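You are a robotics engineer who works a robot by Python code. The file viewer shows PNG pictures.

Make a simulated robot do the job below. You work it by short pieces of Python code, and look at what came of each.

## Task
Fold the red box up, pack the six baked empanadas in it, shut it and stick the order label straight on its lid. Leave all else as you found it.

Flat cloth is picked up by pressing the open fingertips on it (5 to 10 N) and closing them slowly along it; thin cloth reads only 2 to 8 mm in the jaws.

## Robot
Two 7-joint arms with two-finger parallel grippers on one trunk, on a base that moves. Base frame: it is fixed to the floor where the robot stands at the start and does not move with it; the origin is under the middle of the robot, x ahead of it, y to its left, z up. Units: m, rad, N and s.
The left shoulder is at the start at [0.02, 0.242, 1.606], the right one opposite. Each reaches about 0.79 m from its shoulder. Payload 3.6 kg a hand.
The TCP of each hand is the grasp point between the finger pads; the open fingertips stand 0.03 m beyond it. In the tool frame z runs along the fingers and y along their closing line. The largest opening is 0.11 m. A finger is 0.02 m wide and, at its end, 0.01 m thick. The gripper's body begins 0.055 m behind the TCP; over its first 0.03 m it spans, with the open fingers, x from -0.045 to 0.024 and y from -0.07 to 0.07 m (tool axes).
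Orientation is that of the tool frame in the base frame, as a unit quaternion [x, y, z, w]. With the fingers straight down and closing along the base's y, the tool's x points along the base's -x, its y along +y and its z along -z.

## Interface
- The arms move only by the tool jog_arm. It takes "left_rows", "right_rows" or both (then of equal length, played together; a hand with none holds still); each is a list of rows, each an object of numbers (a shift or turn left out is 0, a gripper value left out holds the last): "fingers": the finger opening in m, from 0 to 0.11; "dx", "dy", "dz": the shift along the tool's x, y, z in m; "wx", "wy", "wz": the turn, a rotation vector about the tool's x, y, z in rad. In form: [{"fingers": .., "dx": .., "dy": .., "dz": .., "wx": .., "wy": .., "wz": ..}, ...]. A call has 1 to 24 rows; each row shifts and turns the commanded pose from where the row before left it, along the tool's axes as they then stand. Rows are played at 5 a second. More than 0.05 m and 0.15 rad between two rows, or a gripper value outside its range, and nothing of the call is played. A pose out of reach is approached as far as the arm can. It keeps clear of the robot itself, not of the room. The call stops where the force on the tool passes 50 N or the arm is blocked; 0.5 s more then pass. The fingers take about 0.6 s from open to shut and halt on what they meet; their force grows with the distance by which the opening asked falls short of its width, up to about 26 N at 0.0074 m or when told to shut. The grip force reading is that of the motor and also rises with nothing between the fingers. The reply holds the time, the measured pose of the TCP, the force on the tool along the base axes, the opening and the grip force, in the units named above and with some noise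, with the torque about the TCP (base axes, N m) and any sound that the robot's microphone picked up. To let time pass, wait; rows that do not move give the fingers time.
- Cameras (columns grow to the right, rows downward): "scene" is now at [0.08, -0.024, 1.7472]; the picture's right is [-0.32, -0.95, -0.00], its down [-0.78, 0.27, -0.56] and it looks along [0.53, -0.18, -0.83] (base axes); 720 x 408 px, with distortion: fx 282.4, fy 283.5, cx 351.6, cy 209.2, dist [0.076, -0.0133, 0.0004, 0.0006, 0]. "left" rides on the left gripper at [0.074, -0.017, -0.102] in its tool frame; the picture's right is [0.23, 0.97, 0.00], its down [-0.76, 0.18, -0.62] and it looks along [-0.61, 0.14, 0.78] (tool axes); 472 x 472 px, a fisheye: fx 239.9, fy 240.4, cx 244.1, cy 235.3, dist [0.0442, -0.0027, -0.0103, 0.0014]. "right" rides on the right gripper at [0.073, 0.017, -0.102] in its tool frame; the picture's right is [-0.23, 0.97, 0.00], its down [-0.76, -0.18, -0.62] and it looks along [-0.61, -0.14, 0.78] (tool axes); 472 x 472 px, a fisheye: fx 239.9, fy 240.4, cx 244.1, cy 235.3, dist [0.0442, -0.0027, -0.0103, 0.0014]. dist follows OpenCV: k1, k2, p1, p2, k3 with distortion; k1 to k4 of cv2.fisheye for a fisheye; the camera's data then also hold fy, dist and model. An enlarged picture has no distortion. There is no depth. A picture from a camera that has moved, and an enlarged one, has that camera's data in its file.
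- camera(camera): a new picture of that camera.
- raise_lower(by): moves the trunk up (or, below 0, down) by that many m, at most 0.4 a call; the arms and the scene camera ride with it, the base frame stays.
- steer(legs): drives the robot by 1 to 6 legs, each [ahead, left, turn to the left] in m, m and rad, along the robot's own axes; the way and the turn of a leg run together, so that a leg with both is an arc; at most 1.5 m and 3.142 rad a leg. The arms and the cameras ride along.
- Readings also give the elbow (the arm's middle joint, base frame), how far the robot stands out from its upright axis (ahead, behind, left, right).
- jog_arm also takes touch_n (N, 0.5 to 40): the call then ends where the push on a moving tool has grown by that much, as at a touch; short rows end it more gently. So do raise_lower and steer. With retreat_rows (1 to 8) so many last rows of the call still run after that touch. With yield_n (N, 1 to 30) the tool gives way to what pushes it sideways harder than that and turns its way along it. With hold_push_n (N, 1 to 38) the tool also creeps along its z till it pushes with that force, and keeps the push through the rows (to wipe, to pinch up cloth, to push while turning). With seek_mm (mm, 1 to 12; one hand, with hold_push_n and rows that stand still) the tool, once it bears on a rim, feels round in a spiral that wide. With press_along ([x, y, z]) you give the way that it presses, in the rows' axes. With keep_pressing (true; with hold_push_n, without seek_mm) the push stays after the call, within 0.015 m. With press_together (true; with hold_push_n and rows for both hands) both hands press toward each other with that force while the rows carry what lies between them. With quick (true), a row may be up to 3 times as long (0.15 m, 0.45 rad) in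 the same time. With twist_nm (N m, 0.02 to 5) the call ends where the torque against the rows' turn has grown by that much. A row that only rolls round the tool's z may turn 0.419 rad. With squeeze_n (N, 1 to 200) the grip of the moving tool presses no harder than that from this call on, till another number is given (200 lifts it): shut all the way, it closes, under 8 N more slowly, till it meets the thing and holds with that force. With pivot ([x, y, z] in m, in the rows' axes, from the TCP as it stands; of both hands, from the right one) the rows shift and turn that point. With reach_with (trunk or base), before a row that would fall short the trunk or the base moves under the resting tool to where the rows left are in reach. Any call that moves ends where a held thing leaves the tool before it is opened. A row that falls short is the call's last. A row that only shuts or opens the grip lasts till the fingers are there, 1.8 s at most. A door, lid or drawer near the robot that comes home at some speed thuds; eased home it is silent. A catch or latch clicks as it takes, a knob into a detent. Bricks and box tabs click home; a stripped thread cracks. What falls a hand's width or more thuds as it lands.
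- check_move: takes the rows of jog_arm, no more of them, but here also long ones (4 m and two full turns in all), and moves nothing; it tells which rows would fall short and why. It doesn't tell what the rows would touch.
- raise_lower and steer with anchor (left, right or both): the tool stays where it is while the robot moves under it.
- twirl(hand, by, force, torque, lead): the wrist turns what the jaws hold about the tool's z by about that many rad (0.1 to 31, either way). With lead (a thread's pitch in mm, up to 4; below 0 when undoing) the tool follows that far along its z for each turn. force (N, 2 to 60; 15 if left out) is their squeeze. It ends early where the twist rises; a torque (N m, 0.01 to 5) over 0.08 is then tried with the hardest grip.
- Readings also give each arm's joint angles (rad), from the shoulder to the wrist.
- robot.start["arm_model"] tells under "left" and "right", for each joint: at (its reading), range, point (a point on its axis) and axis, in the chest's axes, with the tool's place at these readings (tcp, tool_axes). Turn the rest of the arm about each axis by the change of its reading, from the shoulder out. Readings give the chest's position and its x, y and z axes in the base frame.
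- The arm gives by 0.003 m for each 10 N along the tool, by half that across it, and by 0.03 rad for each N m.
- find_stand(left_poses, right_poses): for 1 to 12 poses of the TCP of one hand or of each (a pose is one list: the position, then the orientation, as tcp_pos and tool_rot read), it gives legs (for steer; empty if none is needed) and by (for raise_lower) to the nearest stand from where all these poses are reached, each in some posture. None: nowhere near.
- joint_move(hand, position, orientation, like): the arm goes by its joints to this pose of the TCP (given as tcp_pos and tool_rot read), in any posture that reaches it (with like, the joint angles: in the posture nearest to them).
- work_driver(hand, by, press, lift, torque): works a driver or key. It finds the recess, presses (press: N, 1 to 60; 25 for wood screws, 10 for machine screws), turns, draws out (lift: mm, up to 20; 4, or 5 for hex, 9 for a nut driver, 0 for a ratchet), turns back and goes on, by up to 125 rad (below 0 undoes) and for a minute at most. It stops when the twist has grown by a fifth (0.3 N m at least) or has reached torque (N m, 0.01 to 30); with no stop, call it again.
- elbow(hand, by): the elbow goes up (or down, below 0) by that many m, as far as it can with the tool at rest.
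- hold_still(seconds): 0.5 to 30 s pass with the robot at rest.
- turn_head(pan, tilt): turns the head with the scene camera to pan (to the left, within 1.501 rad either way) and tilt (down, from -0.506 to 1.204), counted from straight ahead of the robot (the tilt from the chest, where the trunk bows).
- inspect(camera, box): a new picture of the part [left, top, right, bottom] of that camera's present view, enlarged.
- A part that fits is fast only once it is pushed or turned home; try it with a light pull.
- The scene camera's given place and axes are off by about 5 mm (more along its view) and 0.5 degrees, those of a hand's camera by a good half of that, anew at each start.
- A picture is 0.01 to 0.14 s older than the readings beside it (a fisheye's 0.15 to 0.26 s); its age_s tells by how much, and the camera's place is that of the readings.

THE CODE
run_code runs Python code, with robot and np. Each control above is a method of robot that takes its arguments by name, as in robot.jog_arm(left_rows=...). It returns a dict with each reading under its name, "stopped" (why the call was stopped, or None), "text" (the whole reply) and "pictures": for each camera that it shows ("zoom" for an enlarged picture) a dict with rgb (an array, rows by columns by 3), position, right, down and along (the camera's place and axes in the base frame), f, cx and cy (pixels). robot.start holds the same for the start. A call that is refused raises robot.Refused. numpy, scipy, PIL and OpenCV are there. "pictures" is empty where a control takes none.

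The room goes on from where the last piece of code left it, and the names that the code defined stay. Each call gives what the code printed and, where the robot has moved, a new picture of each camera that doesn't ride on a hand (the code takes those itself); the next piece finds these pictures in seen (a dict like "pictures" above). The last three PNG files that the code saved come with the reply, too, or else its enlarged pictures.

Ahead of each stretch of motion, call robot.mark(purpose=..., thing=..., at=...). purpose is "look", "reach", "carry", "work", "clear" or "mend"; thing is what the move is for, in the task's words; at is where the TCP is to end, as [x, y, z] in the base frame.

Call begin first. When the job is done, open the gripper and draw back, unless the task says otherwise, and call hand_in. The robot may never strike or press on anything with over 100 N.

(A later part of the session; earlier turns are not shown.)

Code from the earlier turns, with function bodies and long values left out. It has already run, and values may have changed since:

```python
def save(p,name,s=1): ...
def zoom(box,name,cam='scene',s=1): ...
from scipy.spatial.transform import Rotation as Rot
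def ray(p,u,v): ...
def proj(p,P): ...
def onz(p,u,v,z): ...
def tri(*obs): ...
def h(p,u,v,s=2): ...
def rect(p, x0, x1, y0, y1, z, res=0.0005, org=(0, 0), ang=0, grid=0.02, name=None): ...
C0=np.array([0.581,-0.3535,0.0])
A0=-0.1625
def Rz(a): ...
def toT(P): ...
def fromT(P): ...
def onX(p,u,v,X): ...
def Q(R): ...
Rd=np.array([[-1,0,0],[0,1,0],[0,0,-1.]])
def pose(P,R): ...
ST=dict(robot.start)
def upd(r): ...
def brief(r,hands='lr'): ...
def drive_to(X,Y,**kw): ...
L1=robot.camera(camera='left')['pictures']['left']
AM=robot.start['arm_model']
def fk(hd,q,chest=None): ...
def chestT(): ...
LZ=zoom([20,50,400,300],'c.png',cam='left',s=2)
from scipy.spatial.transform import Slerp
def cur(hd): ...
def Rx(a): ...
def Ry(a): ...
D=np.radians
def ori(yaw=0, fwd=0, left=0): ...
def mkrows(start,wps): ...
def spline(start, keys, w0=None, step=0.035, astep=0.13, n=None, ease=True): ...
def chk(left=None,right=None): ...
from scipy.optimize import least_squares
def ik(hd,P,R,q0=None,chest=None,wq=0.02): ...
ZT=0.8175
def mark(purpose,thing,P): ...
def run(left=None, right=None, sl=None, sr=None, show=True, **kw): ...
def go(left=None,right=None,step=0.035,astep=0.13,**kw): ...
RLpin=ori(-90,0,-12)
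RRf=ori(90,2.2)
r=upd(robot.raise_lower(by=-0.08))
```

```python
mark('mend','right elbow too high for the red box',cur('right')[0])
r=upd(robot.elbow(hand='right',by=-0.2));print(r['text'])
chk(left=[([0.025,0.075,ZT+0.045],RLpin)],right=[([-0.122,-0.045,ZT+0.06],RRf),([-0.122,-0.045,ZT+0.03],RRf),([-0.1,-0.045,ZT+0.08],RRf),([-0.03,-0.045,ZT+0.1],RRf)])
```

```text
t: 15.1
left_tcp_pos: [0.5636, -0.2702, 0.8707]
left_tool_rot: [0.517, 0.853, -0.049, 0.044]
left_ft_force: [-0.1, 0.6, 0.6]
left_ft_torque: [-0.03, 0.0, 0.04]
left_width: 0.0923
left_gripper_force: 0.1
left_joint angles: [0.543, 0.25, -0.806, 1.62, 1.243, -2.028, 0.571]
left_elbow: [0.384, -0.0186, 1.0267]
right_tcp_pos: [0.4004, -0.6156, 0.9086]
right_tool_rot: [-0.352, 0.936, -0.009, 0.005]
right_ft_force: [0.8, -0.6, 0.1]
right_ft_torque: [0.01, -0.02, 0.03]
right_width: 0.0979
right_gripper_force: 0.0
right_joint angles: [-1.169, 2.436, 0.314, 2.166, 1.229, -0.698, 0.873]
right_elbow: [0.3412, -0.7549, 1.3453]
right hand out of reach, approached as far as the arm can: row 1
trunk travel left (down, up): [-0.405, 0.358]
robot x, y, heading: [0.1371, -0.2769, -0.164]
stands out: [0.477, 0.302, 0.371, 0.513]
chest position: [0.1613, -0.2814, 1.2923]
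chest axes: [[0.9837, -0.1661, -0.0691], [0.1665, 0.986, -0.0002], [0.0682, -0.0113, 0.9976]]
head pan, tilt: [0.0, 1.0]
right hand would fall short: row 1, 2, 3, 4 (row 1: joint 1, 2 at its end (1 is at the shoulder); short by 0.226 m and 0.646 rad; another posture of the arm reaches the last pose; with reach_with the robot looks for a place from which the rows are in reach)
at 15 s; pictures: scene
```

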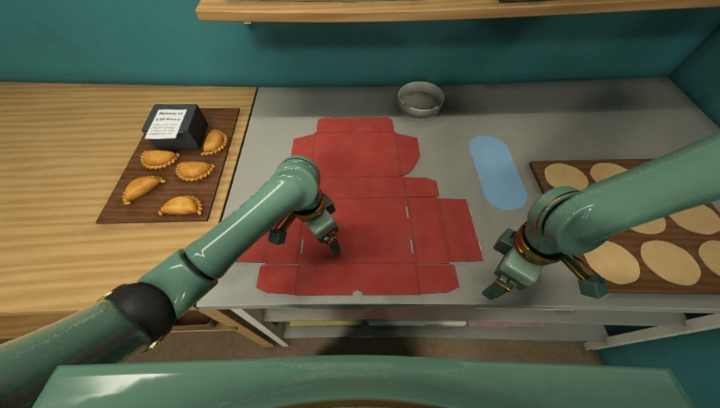

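```python
q0=np.array(ST['right_joint angles'])
for P in ([-0.122,-0.10,0.95],[-0.13,-0.2,0.97],[-0.122,-0.06,0.92]):
  for seed in ([0.6,0.6,-1.2,1.6,1.2,-1.8,0.0],):
    q,e,el=ik('right',np.array(P),RRf,seed);print(P,q,e,el)
    for t in np.linspace(0,1,9):
        p,R,J=fk('right',q0+(q-q0)*t);print('   ',p,'tip',(p+0.03*R[:,2])[2].round(3),'z',R[:,2].round(2),'elbow',J[3].round(2))
```

```text
[-0.122, -0.1, 0.95] [ 0.9348  0.5627 -1.3469  2.1169  1.6601 -2.1108  0.5848] 2.8210516109688104e-05 [-0.1914 -0.3818  1.1155]
    [-0.1363 -0.2878  0.9081] tip 0.878 z [ 0.02 -0.01 -1.  ] elbow [-0.17 -0.43  1.34]
    [-0.1277 -0.4015  0.9434] tip 0.914 z [ 0.08 -0.2  -0.98] elbow [-0.24 -0.49  1.37]
    [-0.1579 -0.4663  0.9549] tip 0.926 z [ 0.04 -0.27 -0.96] elbow [-0.31 -0.53  1.36]
    [-0.1929 -0.4746  0.937 ] tip 0.908 z [-0.03 -0.23 -0.97] elbow [-0.37 -0.55  1.32]
    [-0.208  -0.4324  0.9056] tip 0.876 z [-0.09 -0.12 -0.99] elbow [-0.39 -0.55  1.25]
    [-0.1977 -0.3554  0.8832] tip 0.853 z [-0.12  0.   -0.99] elbow [-0.38 -0.53  1.18]
    [-0.1719 -0.2635  0.8843] tip 0.855 z [-0.13  0.08 -0.99] elbow [-0.33 -0.49  1.13]
    [-0.1441 -0.1746  0.9094] tip 0.88 z [-0.09  0.07 -0.99] elbow [-0.26 -0.44  1.1 ]
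    [-0.122 -0.1    0.95 ] tip 0.92 z [ 0.04  0.   -1.  ] elbow [-0.19 -0.38  1.12]
[-0.13, -0.2, 0.97] [ 0.8601  0.9025 -1.2     2.2855  1.6874 -2.0261  0.3657] 2.4909402630424106e-05 [-0.2484 -0.4671  1.1481]
    [-0.1363 -0.2878  0.9081] tip 0.878 z [ 0.02 -0.01 -1.  ] elbow [-0.17 -0.43  1.34]
    [-0.1263 -0.3865  0.9465] tip 0.917 z [ 0.08 -0.19 -0.98] elbow [-0.23 -0.48  1.38]
    [-0.1473 -0.4476  0.9684] tip 0.94 z [ 0.06 -0.27 -0.96] elbow [-0.29 -0.52  1.38]
    [-0.1763 -0.4667  0.9672] tip 0.938 z [ 0.01 -0.27 -0.96] elbow [-0.35 -0.54  1.35]
    [-0.1943 -0.4468  0.9508] tip 0.921 z [-0.03 -0.19 -0.98] elbow [-0.38 -0.55  1.3 ]
    [-0.1936 -0.3977  0.9341] tip 0.904 z [-0.06 -0.1  -0.99] elbow [-0.38 -0.55  1.25]
    [-0.1771 -0.3321  0.9297] tip 0.9 z [-0.06 -0.01 -1.  ] elbow [-0.36 -0.53  1.19]
    [-0.1535 -0.2629  0.9424] tip 0.912 z [-0.04  0.02 -1.  ] elbow [-0.31 -0.5   1.16]
    [-0.13 -0.2   0.97] tip 0.94 z [ 0.04  0.   -1.  ] elbow [-0.25 -0.47  1.15]
[-0.122, -0.06, 0.92] [ 0.8467  0.4206 -1.3378  1.9866  1.5558 -2.1267  0.5732] 2.5667290653550456e-05 [-0.1951 -0.3408  1.085 ]
    [-0.1363 -0.2878  0.9081] tip 0.878 z [ 0.02 -0.01 -1.  ] elbow [-0.17 -0.43  1.34]
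    [-0.1272 -0.4079  0.9393] tip 0.91 z [ 0.08 -0.2  -0.98] elbow [-0.24 -0.49  1.37]
    [-0.1609 -0.4775  0.9451] tip 0.916 z [ 0.04 -0.28 -0.96] elbow [-0.32 -0.53  1.35]
    [-0.2003 -0.4863  0.9191] tip 0.89 z [-0.04 -0.24 -0.97] elbow [-0.37 -0.55  1.3 ]
    [-0.2179 -0.4394  0.8787] tip 0.849 z [-0.11 -0.13 -0.99] elbow [-0.4  -0.55  1.23]
    [-0.207  -0.3534  0.8492] tip 0.82 z [-0.15 -0.01 -0.99] elbow [-0.38 -0.52  1.15]
    [-0.1778 -0.2498  0.8471] tip 0.818 z [-0.16  0.07 -0.98] elbow [-0.34 -0.47  1.1 ]
    [-0.1461 -0.1479  0.8738] tip 0.844 z [-0.11  0.07 -0.99] elbow [-0.27 -0.41  1.07]
    [-0.122 -0.06   0.92 ] tip 0.89 z [ 0.04  0.   -1.  ] elbow [-0.2  -0.34  1.08]
at 15 s; pictures: none, as the robot has not moved
```

```python
P=np.array([-0.125,-0.12,0.97]);q,e,el=ik('right',P,RRf,[0.6,0.9,-1.0,2.0,1.6,-1.8,0.3]);print(q,el)
print(min((lambda a:(a[0]+0.03*a[1][:,2])[2])(fk('right',q0+(q-q0)*t)) for t in np.linspace(0,1,30)))
mark('mend','right arm posture, toward the front wall of the red box',P)
ps=pose(P,RRf)
r=upd(robot.joint_move(hand='right',position=ps[:3],orientation=ps[3:],like=[float(a) for a in q]));brief(r);print(r['right_joint angles'],toT(r['right_elbow']))
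chk(left=[([0.025,0.075,ZT+0.045],RLpin)],right=[([-0.122,-0.045,ZT+0.06],RRf),([-0.122,-0.045,ZT+0.03],RRf),([-0.1,-0.045,ZT+0.08],RRf),([-0.03,-0.045,ZT+0.1],RRf)])
```

```text
[ 0.9252  0.6244 -1.2791  2.1911  1.7415 -2.1833  0.6104] [-0.1992 -0.3991  1.1212]
0.8712156679296236
t=18.9 stopped=None
left P=[-0.0306  0.0795  0.8707] z=[ 0.045 -0.124 -0.991] y=[ 0.801  0.598 -0.038] F=[0.4 0.1 0.3] T=[-0.02 -0.    0.02] w=0.0923 g=0.0
right P=[-0.1243 -0.12    0.9701] z=[ 0.043  0.001 -0.999] y=[-0.999 -0.002 -0.043] F=[ 0.2 -0.4 -0.1] T=[0.02 0.01 0.  ] w=0.0979 g=0.2
[0.972, 0.632, -1.33, 2.197, 1.733, -2.14, 0.611] [-0.1914 -0.4002  1.1316]
every row is in reach
at 19 s; pictures: scene
```

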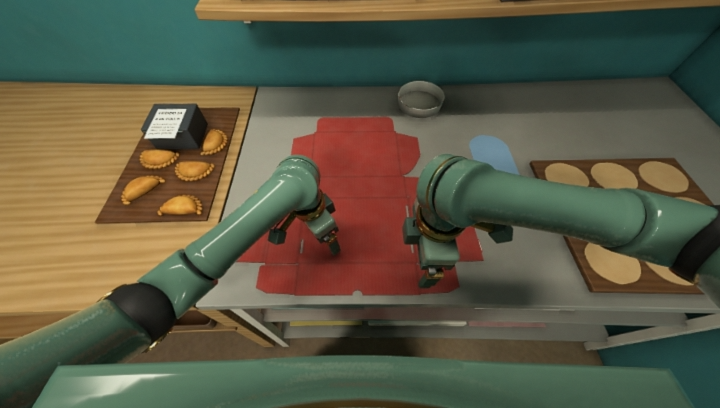

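```python
class Short(Exception): pass
def run(left=None,right=None,sl=None,sr=None,show=True,check=True,**kw):
    L=mkrows(sl or cur('left'),left) if left else None;Rr=mkrows(sr or cur('right'),right) if right else None
    n=max(len(L or []),len(Rr or []))
    if L is not None: L+=[{'dx':0.0}]*(n-len(L))
    if Rr is not None: Rr+=[{'dx':0.0}]*(n-len(Rr))
    for i in range(0,n,24):
        a={}
        if L is not None: a['left_rows']=L[i:i+24]
        if Rr is not None: a['right_rows']=Rr[i:i+24]
        if check:
            c=robot.check_move(**a)
            if 'every row is in reach' not in c['text']: raise Short('rows from %d: '%i+c['text'])
        r=upd(robot.jog_arm(**a,**kw))
        if 'out of reach' in r['text']: brief(r);raise Short('fell short')
        if r['stopped']: break
    if show: brief(r)
    return r
def line(hd,d,n,R=None,w=None,start=None):
    P,R0=start or cur(hd);R1=R0 if R is None else R;sl=Slerp([0,1],Rot.from_matrix(np.array([R0,R1])))
    return [(P+np.array(d)*(i+1)/n,sl((i+1)/n).as_matrix(),w) for i in range(n)]
def still(hd,n=2,w=None): return line(hd,[0,0,0],n,w=w)
mark('reach','floor and front wall of the red box',[-0.122,-0.045,ZT+0.04])
r=go(left=[([0.025,0.075,ZT+0.043],RLpin,0.08)],right=[([-0.122,-0.045,ZT+0.042],RRf,0.09)])
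r=run(left=line('left',[0,0,-0.02],10,R=RLpin),touch_n=3)
R2=zoom([110,90,400,300],'a.png',cam='right',s=2)
```

```text
t=20.9 stopped=None
left P=[0.0265 0.0744 0.8604] z=[-0.001 -0.21  -0.978] y=[ 1.    -0.001 -0.001] F=[0.7 0.4 0.2] T=[ 0.01  0.   -0.01] w=0.0802 g=0.0
right P=[-0.1212 -0.0442  0.8596] z=[ 0.036 -0.004 -0.999] y=[-0.999 -0.003 -0.036] F=[ 0.6 -0.3  0.9] T=[-0.    0.01  0.  ] w=0.0897 g=0.0
left joints allow a turn about the tool's z of: [2.618, -3.491]
right joints allow a turn about the tool's z of: [2.967, -3.491]
t=22.4 stopped=stopped in row 5 (left hand): the force on the tool changed by as much as was asked; the commanded pose now lies on the row's line, as far along as the tool got
left P=[0.0249 0.0743 0.8556] z=[ 0.    -0.212 -0.977] y=[ 1.    -0.001  0.   ] F=[0.3 0.  1.9] T=[ 0.03 -0.05 -0.01] w=0.0803 g=0.6
right P=[-0.1215 -0.0441  0.8596] z=[ 0.036 -0.004 -0.999] y=[-0.999 -0.003 -0.036] F=[ 0.5  0.4 -0.8] T=[-0.03  0.01 -0.01] w=0.0897 g=0.0
left joints allow a turn about the tool's z of: [2.618, -3.491]
stopped in row 5 (left hand): the force on the tool changed by as much as was asked; the commanded pose now lies on the row's line, as far along as the tool got
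at 22 s; pictures: scene, a.png
```

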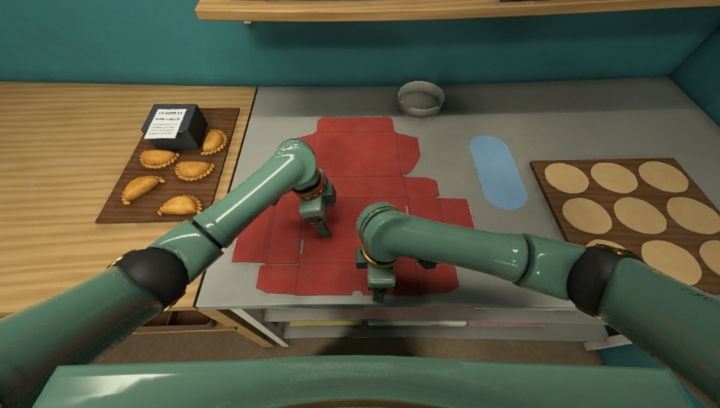

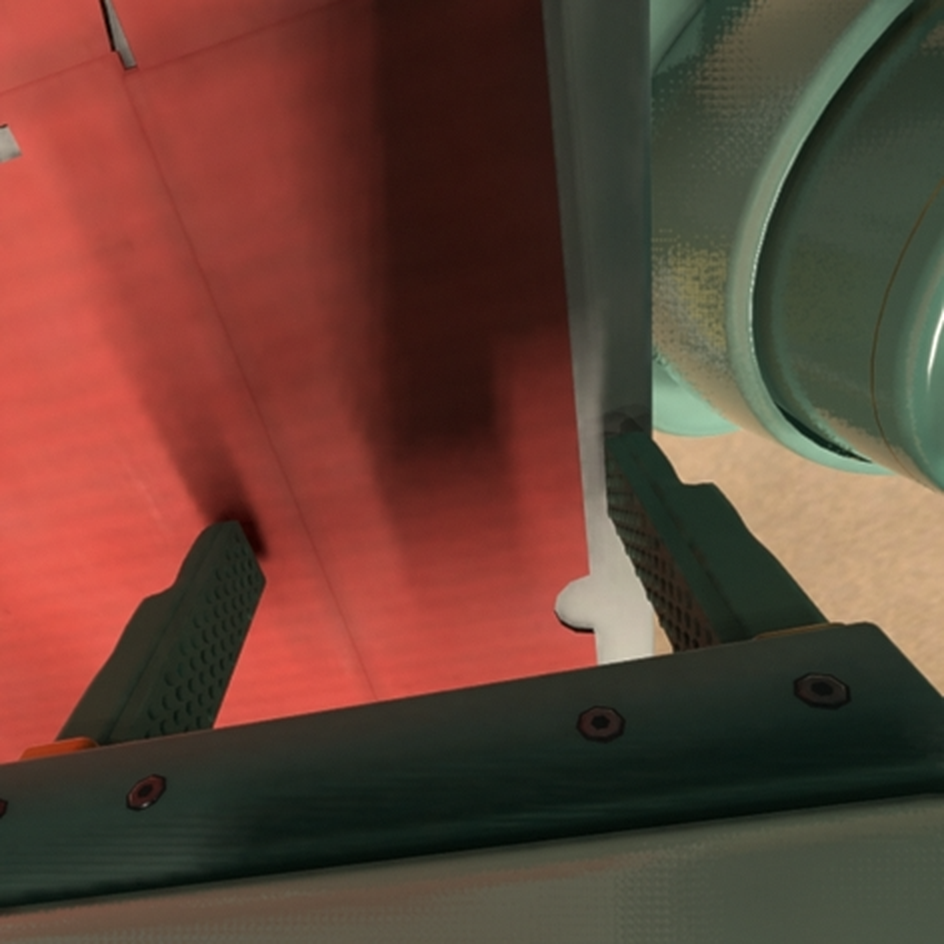

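```python
def pin(hd,n=14,rows=3):
    R=cur(hd)[1];a=R.T@np.array([0,0,-1.])
    r=upd(robot.jog_arm(**{hd+'_rows':[{'dx':0.0}]*rows},hold_push_n=n,keep_pressing=True,press_along=[float(x) for x in a]));brief(r);return r
mark('work','floor of the red box (hold it down)',cur('left')[0])
pin('left',14)
mark('reach','edge of the front wall',[-0.122,-0.045,0.852])
r=run(right=line('right',[0,0,-0.015],12,R=RRf),touch_n=2)
def tips(hd,P=None,R=None,w=None):
    if P is None: P,R=cur(hd)
    if w is None: w=ST[hd+'_width']
    return [P+R@np.array([0,s*w/2,0.03]) for s in (1,-1)]
print(tips('right'))
R2=zoom([270,170,370,250],'a.png',cam='right',s=2)
```

```text
t=23.2 stopped=None
left P=[0.0249 0.0744 0.8554] z=[ 0.    -0.212 -0.977] y=[ 1.    -0.001  0.   ] F=[-3.   2.4 15.5] T=[ 0.12  0.11 -0.03] w=0.0803 g=0.2
right P=[-0.1236 -0.0444  0.8592] z=[ 0.039 -0.004 -0.999] y=[-0.999 -0.003 -0.039] F=[0.1 0.5 0.3] T=[ 0.05 -0.    0.01] w=0.0897 g=0.0
left joints allow a turn about the tool's z of: [2.618, -3.491]
t=25.4 stopped=stopped in row 8 (right hand): the force on the tool changed by as much as was asked; the commanded pose now lies on the row's line, as far along as the tool got
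left P=[0.0249 0.0743 0.8554] z=[ 0.    -0.212 -0.977] y=[ 1.    -0.001  0.   ] F=[-3.7  1.  12.8] T=[0.08 0.08 0.04] w=0.0803 g=0.7
right P=[-0.1226 -0.0441  0.8523] z=[ 0.037 -0.003 -0.999] y=[-0.999 -0.002 -0.037] F=[0.6 0.3 0.6] T=[ 0.03  0.04 -0.01] w=0.0898 g=0.0
right joints allow a turn about the tool's z of: [2.967, -3.491]
stopped in row 8 (right hand): the force on the tool changed by as much as was asked; the commanded pose now lies on the row's line, as far along as the tool got
[array([-0.1663, -0.0443,  0.8207]), array([-0.0766, -0.0441,  0.824 ])]
at 25 s; pictures: scene, a.png
```

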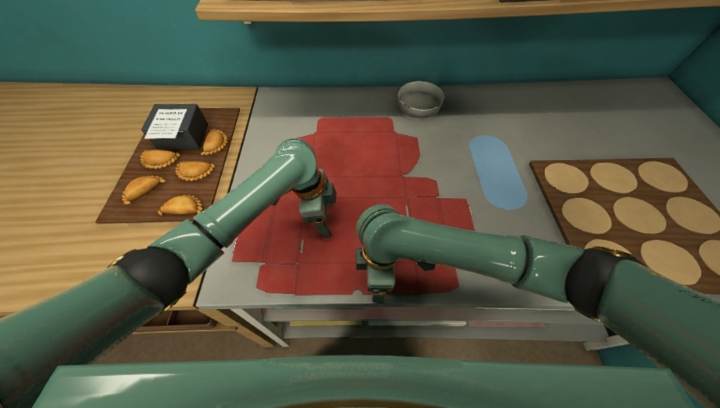

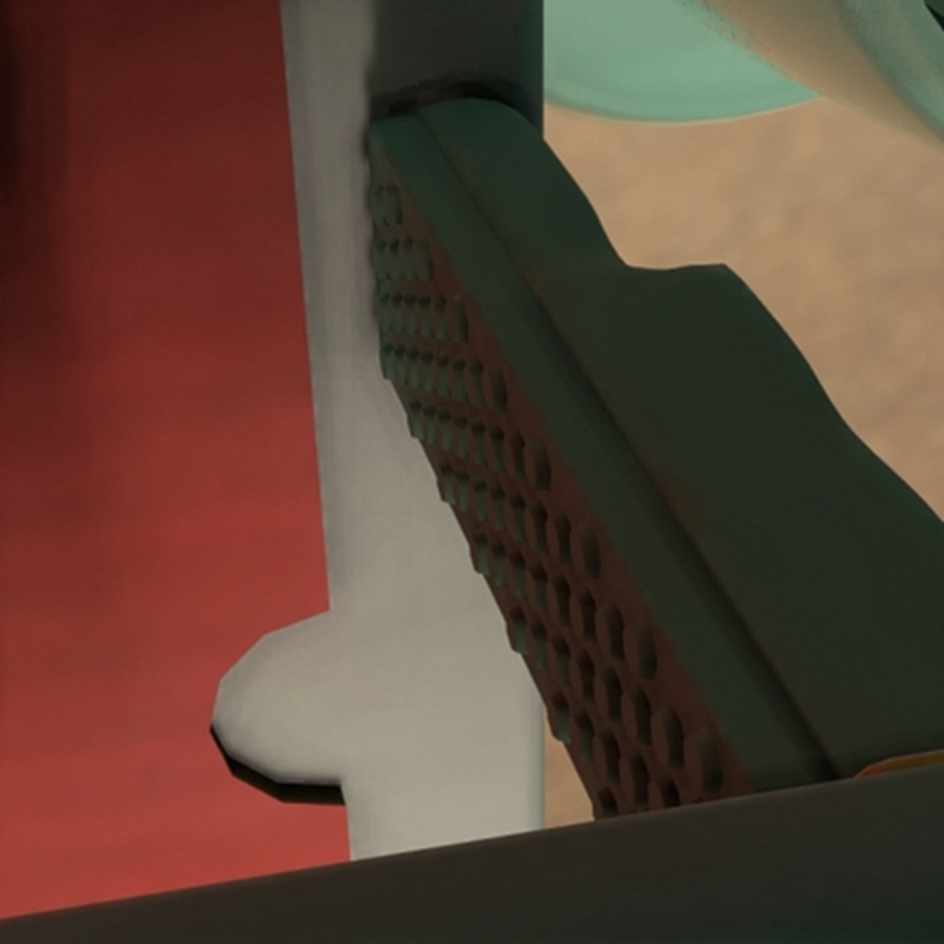

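```python
def tcp_from_tip(T,R,w,s): return np.array(T)-R@np.array([0,s*w/2,0.03])
RRf=ori(90,3.0);wR=0.0898
T0=tips('right')[0].copy();T0[2]+=0.0004
mark('reach','edge of the front wall',tcp_from_tip(T0+[0.005,0,0],RRf,wR,1))
wps=[(tcp_from_tip(T0+[0.001*i,0,0],RRf,wR,1),RRf) for i in range(1,11)]
r=run(right=wps,touch_n=4);print(tips('right'))
R2=zoom([270,170,370,250],'a.png',cam='right',s=2)
```

```text
t=27.7 stopped=stopped in row 9 (right hand): the force on the tool changed by as much as was asked; the commanded pose now lies on the row's line, as far along as the tool got
left P=[0.0267 0.0738 0.8543] z=[ 0.    -0.212 -0.977] y=[1. 0. 0.] F=[-0.4  2.2 11.1] T=[0.07 0.04 0.09] w=0.0803 g=0.2
right P=[-0.1168 -0.0446  0.8519] z=[ 0.049  0.003 -0.999] y=[-0.999 -0.004 -0.049] F=[-1.8 -0.9  0.2] T=[0.01 0.09 0.03] w=0.0899 g=0.6
right joints allow a turn about the tool's z of: [3.142, -3.491]
stopped in row 9 (right hand): the force on the tool changed by as much as was asked; the commanded pose now lies on the row's line, as far along as the tool got
[array([-0.1602, -0.0447,  0.8197]), array([-0.0704, -0.0443,  0.8242])]
at 28 s; pictures: scene, a.png
```

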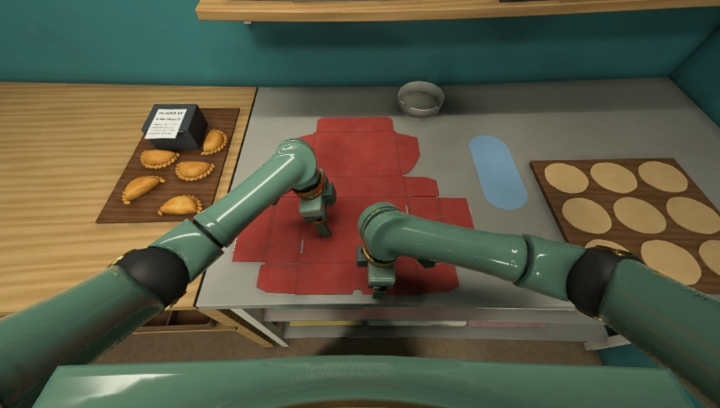

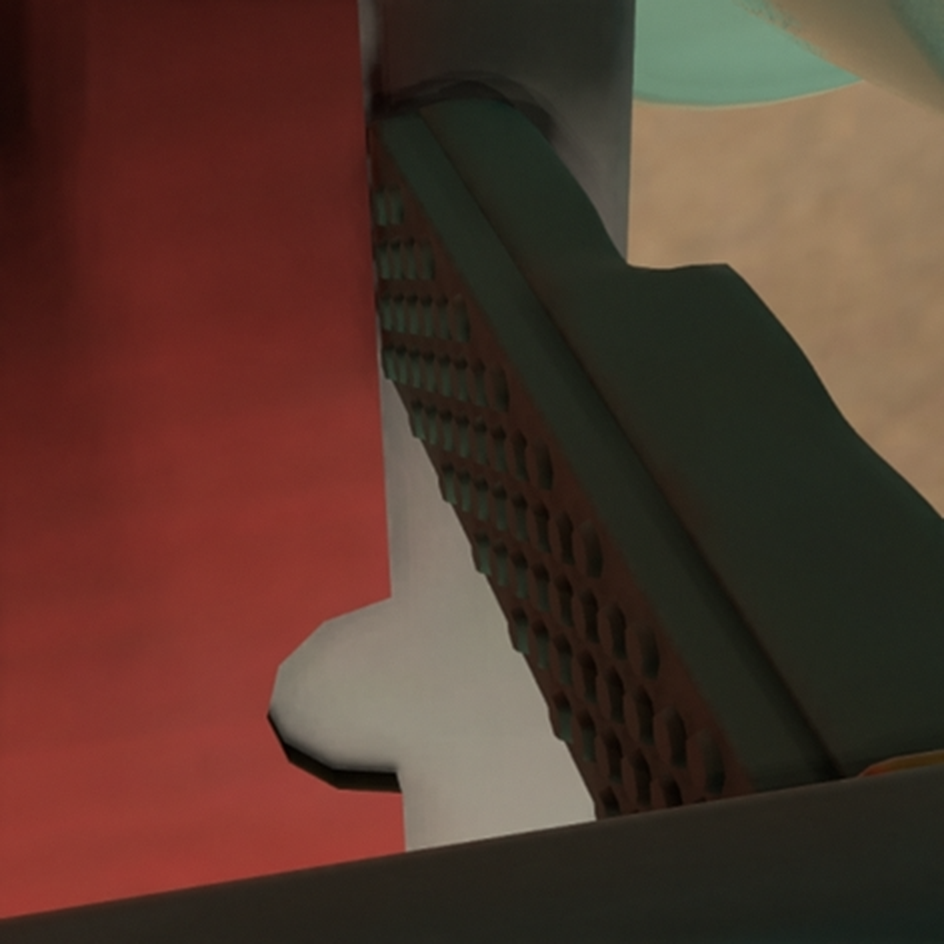

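```python
def arc_d(L,th,ov,u):
    # displacement of the edge contact from flat; u = horizontal unit vector toward the hinge
    return np.array(u,float)*(L-(L-ov)*np.cos(th))+np.array([0,0,(L-ov)*np.sin(th)])
S0=cur('right');Lw=0.0723
mark('work','front wall of the red box',S0[0]+arc_d(Lw,D(60),0.001,[1,0,0]))
seq=[(0,0.0008),(0,0.0012),(1,0.0012),(3,0.0013),(6,0.0013),(10,0.0014),(15,0.0014),(20,0.0015),(25,0.0015),(25,0.0015),(25,0.0015),(25,0.0015)]
wps=[(S0[0]+arc_d(Lw,D(a),o,[1,0,0]),S0[1]) for a,o in seq]
r=run(right=wps,sr=S0);lastR=wps[-1]
R2=zoom([110,90,400,300],'a.png',cam='right',s=2)
```

```text
t=30.2 stopped=None
left P=[0.0267 0.0738 0.8543] z=[ 0.    -0.212 -0.977] y=[1. 0. 0.] F=[-1.2  1.5 15. ] T=[0.11 0.09 0.06] w=0.0803 g=0.7
right P=[-0.1089 -0.0459  0.8834] z=[ 0.055  0.003 -0.998] y=[-0.998  0.005 -0.055] F=[ 0.6 -0.6  0.2] T=[ 0.01 -0.01  0.01] w=0.0895 g=0.0
right joints allow a turn about the tool's z of: [2.618, -3.491]
at 30 s; pictures: scene, a.png
```

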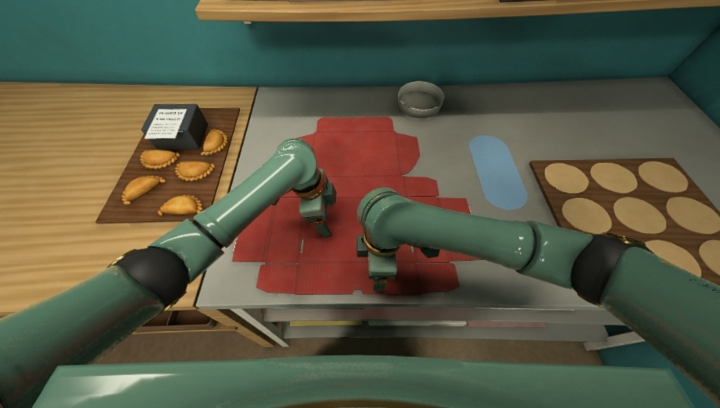

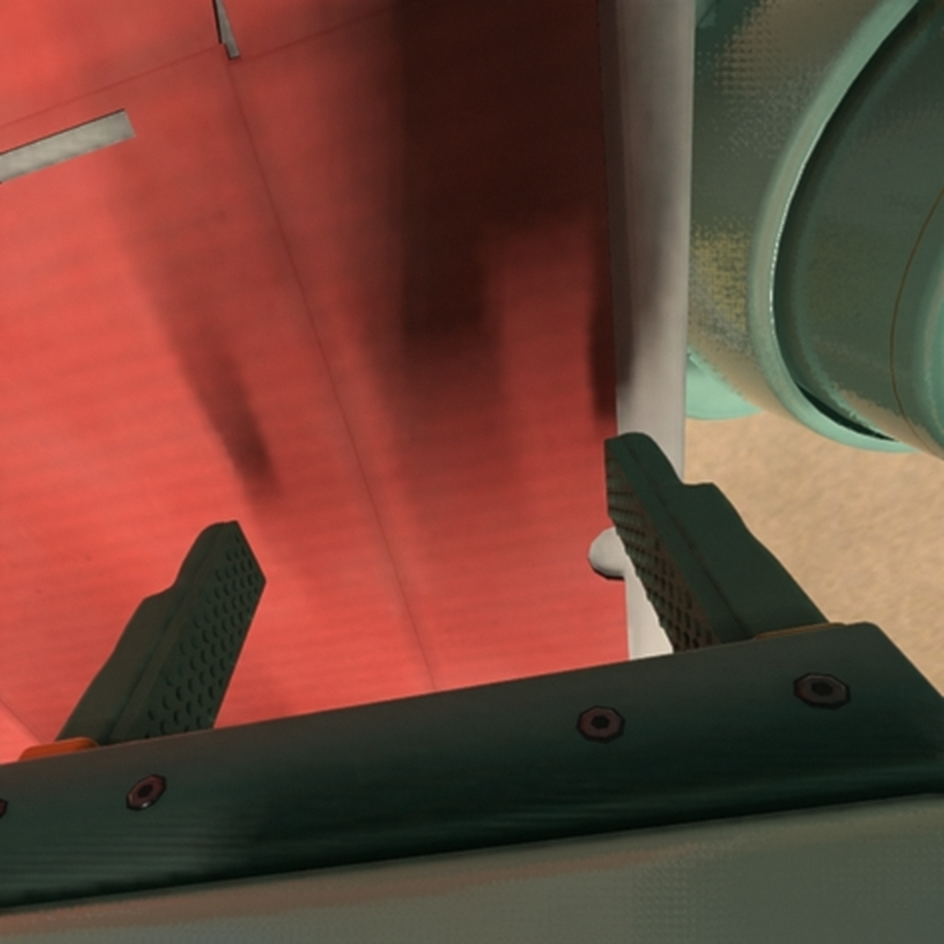

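```python
S=zoom([245,240,475,310],'c.png')
rect(S,-0.2,-0.05,-0.3,0.3,0.822,org=C0,ang=A0,name='a.png');
R3=zoom([240,170,370,270],'b.png',cam='right',s=2)
```

```text
at 30 s; pictures: c.png, a.png, b.png
```

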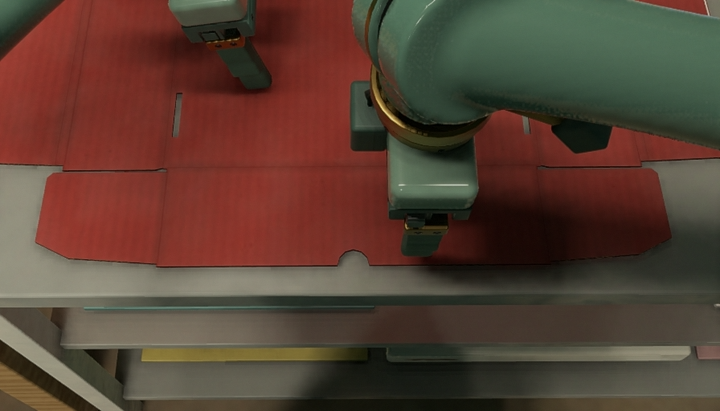

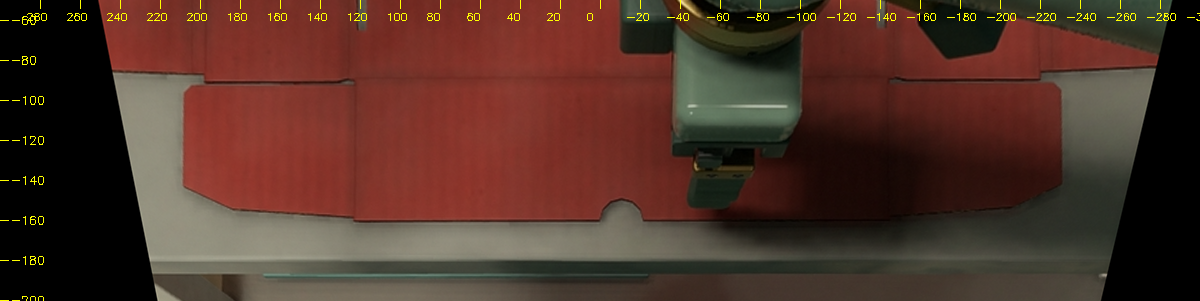

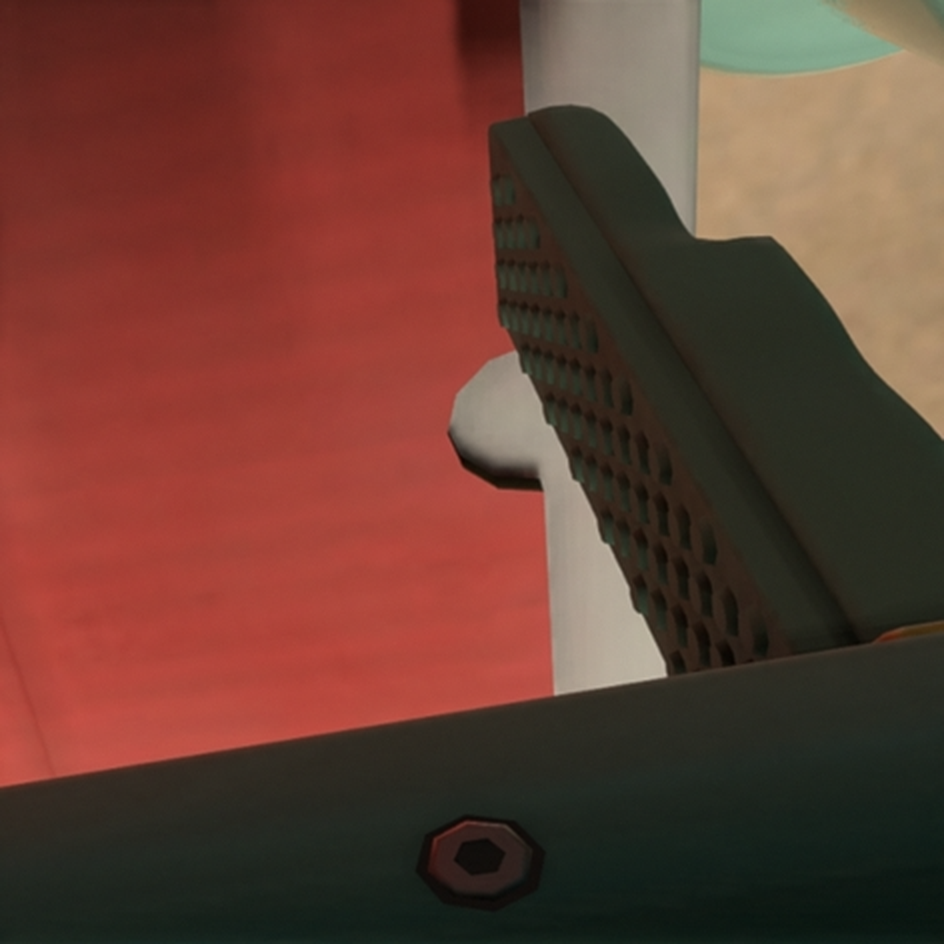

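```python
mark('mend','edge of the front wall',S0[0]+[0,0.014,0])
pin('left',26,2)
Pa=S0[0]+np.array([-0.003,0.014,0.0])
w=spline(lastR[:2],[(Pa+[0,0,0.012],S0[1]),(Pa+[0,0,0.003],S0[1])],step=0.012)
run(right=w,sr=lastR[:2],show=False)
r=run(right=line('right',[0,0,-0.007],7),touch_n=2.5);print(tips('right'))
def along(hd,v): return [float(x) for x in cur(hd)[1].T@np.array(v,float)]
r=run(right=line('right',[0,0,0.0003],1)+[],show=False)
r=run(right=still('right',5),hold_push_n=7,press_along=along('right',[1,0,0]));print(tips('right'))
R3=zoom([240,170,370,270],'b.png',cam='right',s=2)
```

```text
t=30.9 stopped=None
left P=[0.0267 0.0738 0.8542] z=[ 0.002 -0.213 -0.977] y=[1.    0.    0.002] F=[-3.3  3.6 25. ] T=[0.19 0.19 0.04] w=0.0803 g=0.5
right P=[-0.1091 -0.0452  0.8827] z=[ 0.058  0.003 -0.998] y=[-0.998  0.003 -0.058] F=[-0.2 -0.6  0.1] T=[ 0.01 -0.02  0.  ] w=0.0895 g=0.1
left joints allow a turn about the tool's z of: [2.618, -3.665]
t=34.2 stopped=stopped in row 4 (right hand): the force on the tool changed by as much as was asked; the commanded pose now lies on the row's line, as far along as the tool got
left P=[0.0267 0.0737 0.8542] z=[ 0.001 -0.212 -0.977] y=[ 1.     0.003 -0.   ] F=[-3.1  2.8 26.1] T=[0.17 0.23 0.01] w=0.0803 g=0.6
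right P=[-0.1204 -0.0315  0.8533] z=[ 0.058  0.003 -0.998] y=[-0.998  0.003 -0.058] F=[ 1.7 -0.8  0.6] T=[0.01 0.03 0.  ] w=0.0895 g=0.1
right joints allow a turn about the tool's z of: [2.967, -3.491]
stopped in row 4 (right hand): the force on the tool changed by as much as was asked; the commanded pose now lies on the row's line, as far along as the tool got
[array([-0.1633, -0.0312,  0.8208]), array([-0.074 , -0.0315,  0.8259])]
t=35.7 stopped=None
left P=[0.0268 0.0737 0.8542] z=[ 0.001 -0.212 -0.977] y=[ 1.     0.003 -0.   ] F=[-1.5  3.4 25.3] T=[0.19 0.19 0.05] w=0.0803 g=0.4
right P=[-0.1161 -0.032   0.8531] z=[ 0.049  0.003 -0.999] y=[-0.999  0.003 -0.049] F=[-5.6 -1.3 -0.4] T=[-0.05  0.17  0.06] w=0.0910 g=3.0
right joints allow a turn about the tool's z of: [2.967, -3.491]
[array([-0.16  , -0.0318,  0.8209]), array([-0.0691, -0.0321,  0.8254])]
at 36 s; pictures: scene, b.png
```

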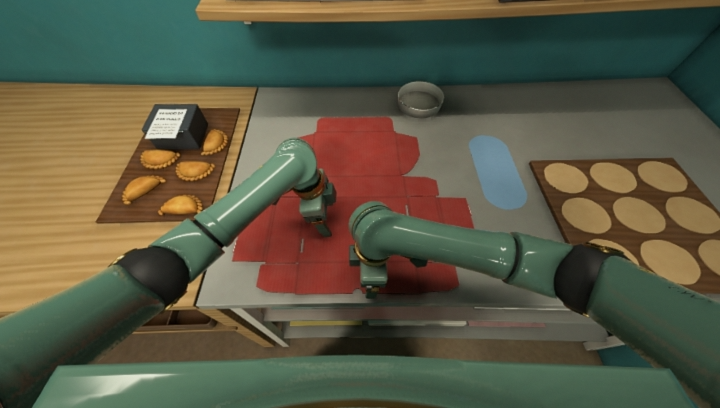

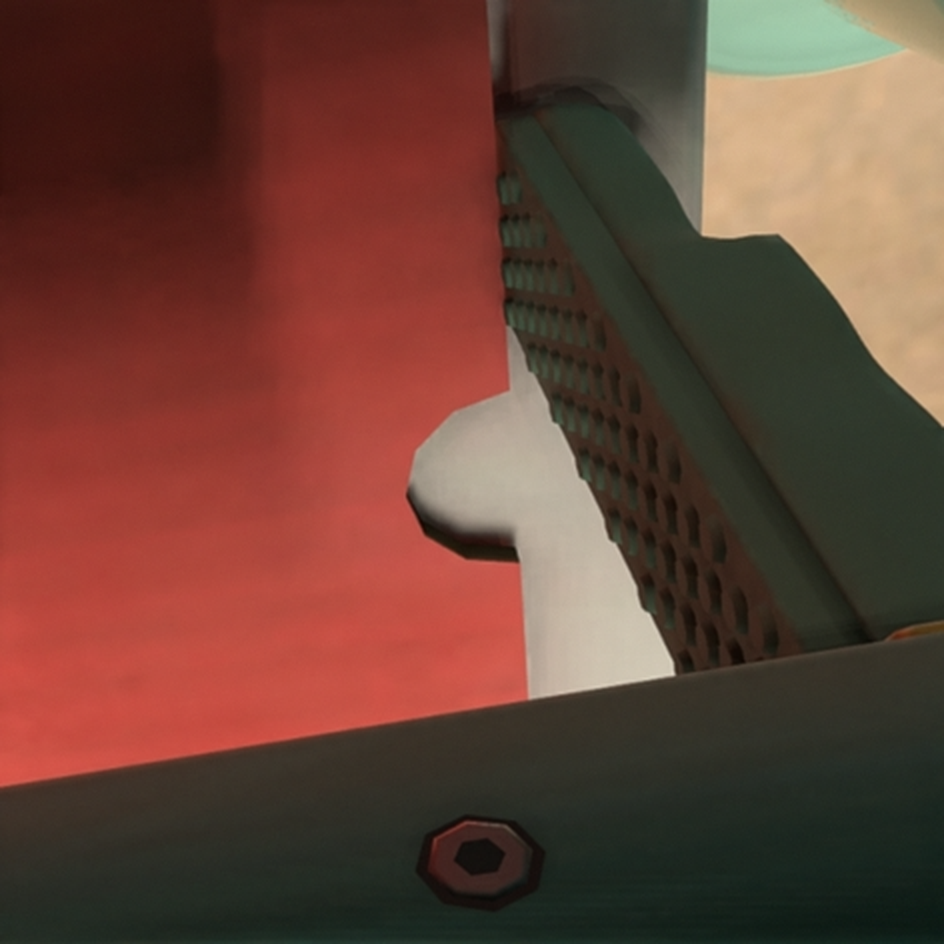

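```python
def arc_rows(hd,L,ths,th0,u):
    S=cur(hd);return [(S[0]+arc_d(L,D(a),0,u)-arc_d(L,D(th0),0,u),S[1]) for a in ths]
mark('work','front wall of the red box',cur('right')[0]+arc_d(Lw,D(60),0.001,[1,0,0]))
r=run(right=arc_rows('right',Lw,[1,2.5,4.5,6.5,8,8,8],0,[1,0,0]),hold_push_n=7,press_along=along('right',[1,0,0]));print(tips('right'))
R3=zoom([240,170,370,270],'b.png',cam='right',s=2)
```

```text
t=37.3 stopped=None
left P=[0.0272 0.0737 0.8542] z=[ 0.002 -0.21  -0.978] y=[1.    0.003 0.001] F=[-0.6  2.1 24.7] T=[0.16 0.23 0.13] w=0.0803 g=0.5
right P=[-0.1149 -0.0312  0.8625] z=[ 0.052  0.003 -0.999] y=[-0.999  0.    -0.052] F=[-6.5 -0.9 -2.9] T=[-0.1   0.12  0.06] w=0.0911 g=3.5
right joints allow a turn about the tool's z of: [2.967, -3.491]
[array([-0.1588, -0.0311,  0.8302]), array([-0.0678, -0.0311,  0.8349])]
at 37 s; pictures: scene, b.png
```

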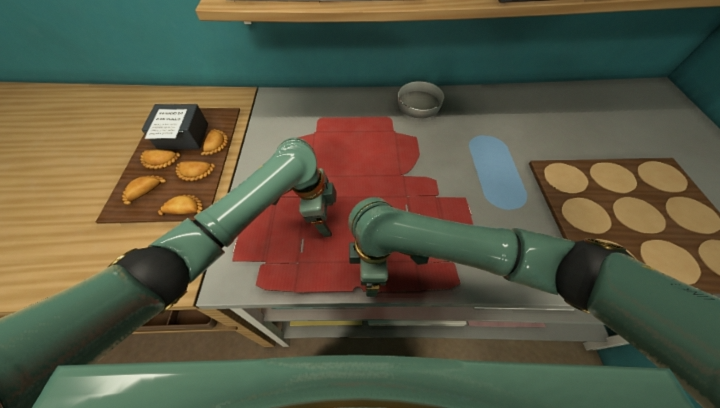

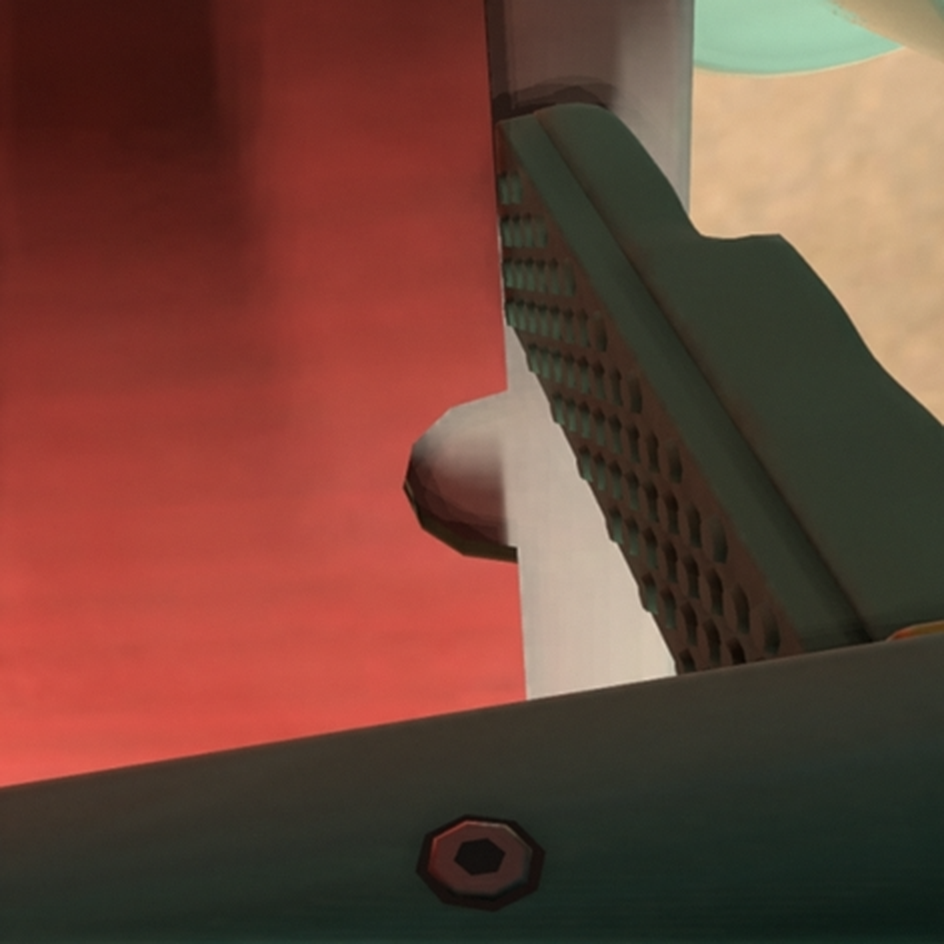

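```python
r=run(right=arc_rows('right',Lw,[8,10,13,17,21,25,28,30,30,30,30],8,[1,0,0]),hold_push_n=10,press_along=along('right',[1,0,0]));print(tips('right'))
R3=zoom([240,170,370,270],'b.png',cam='right',s=2)
```

```text
t=40.0 stopped=None
left P=[0.0272 0.0741 0.8539] z=[ 0.004 -0.214 -0.977] y=[1.    0.006 0.003] F=[-0.9  2.9 27.3] T=[0.19 0.22 0.15] w=0.0802 g=0.1
right P=[-0.096  -0.0301  0.8889] z=[ 0.054  0.004 -0.999] y=[-0.999  0.003 -0.054] F=[ 0.2  0.4 -0.2] T=[0.01 0.02 0.01] w=0.0898 g=0.0
right joints allow a turn about the tool's z of: [2.618, -3.491]
[array([-0.1392, -0.0298,  0.8565]), array([-0.0495, -0.0301,  0.8613])]
at 40 s; pictures: scene, b.png
```

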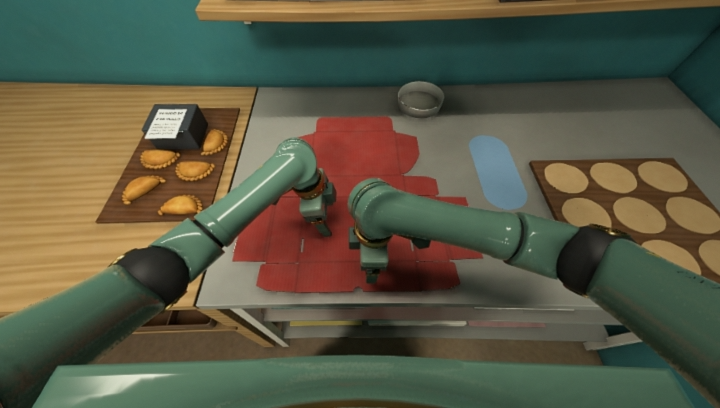

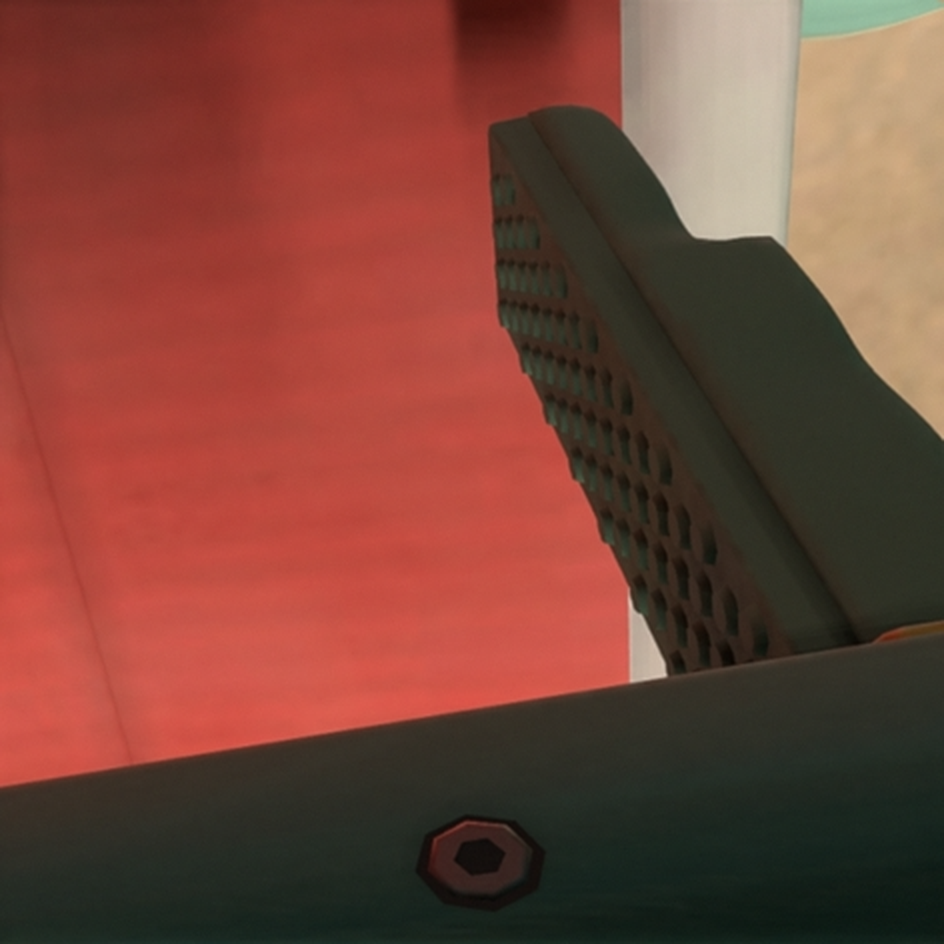

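```python
Sb=zoom([245,240,475,310],'c.png',s=2)
rect(Sb,-0.2,-0.05,-0.3,0.3,0.822,org=C0,ang=A0,name='a.png');
L2=zoom([60,60,420,330],'b.png',cam='left',s=2)
```

```text
at 40 s; pictures: c.png, a.png, b.png
```

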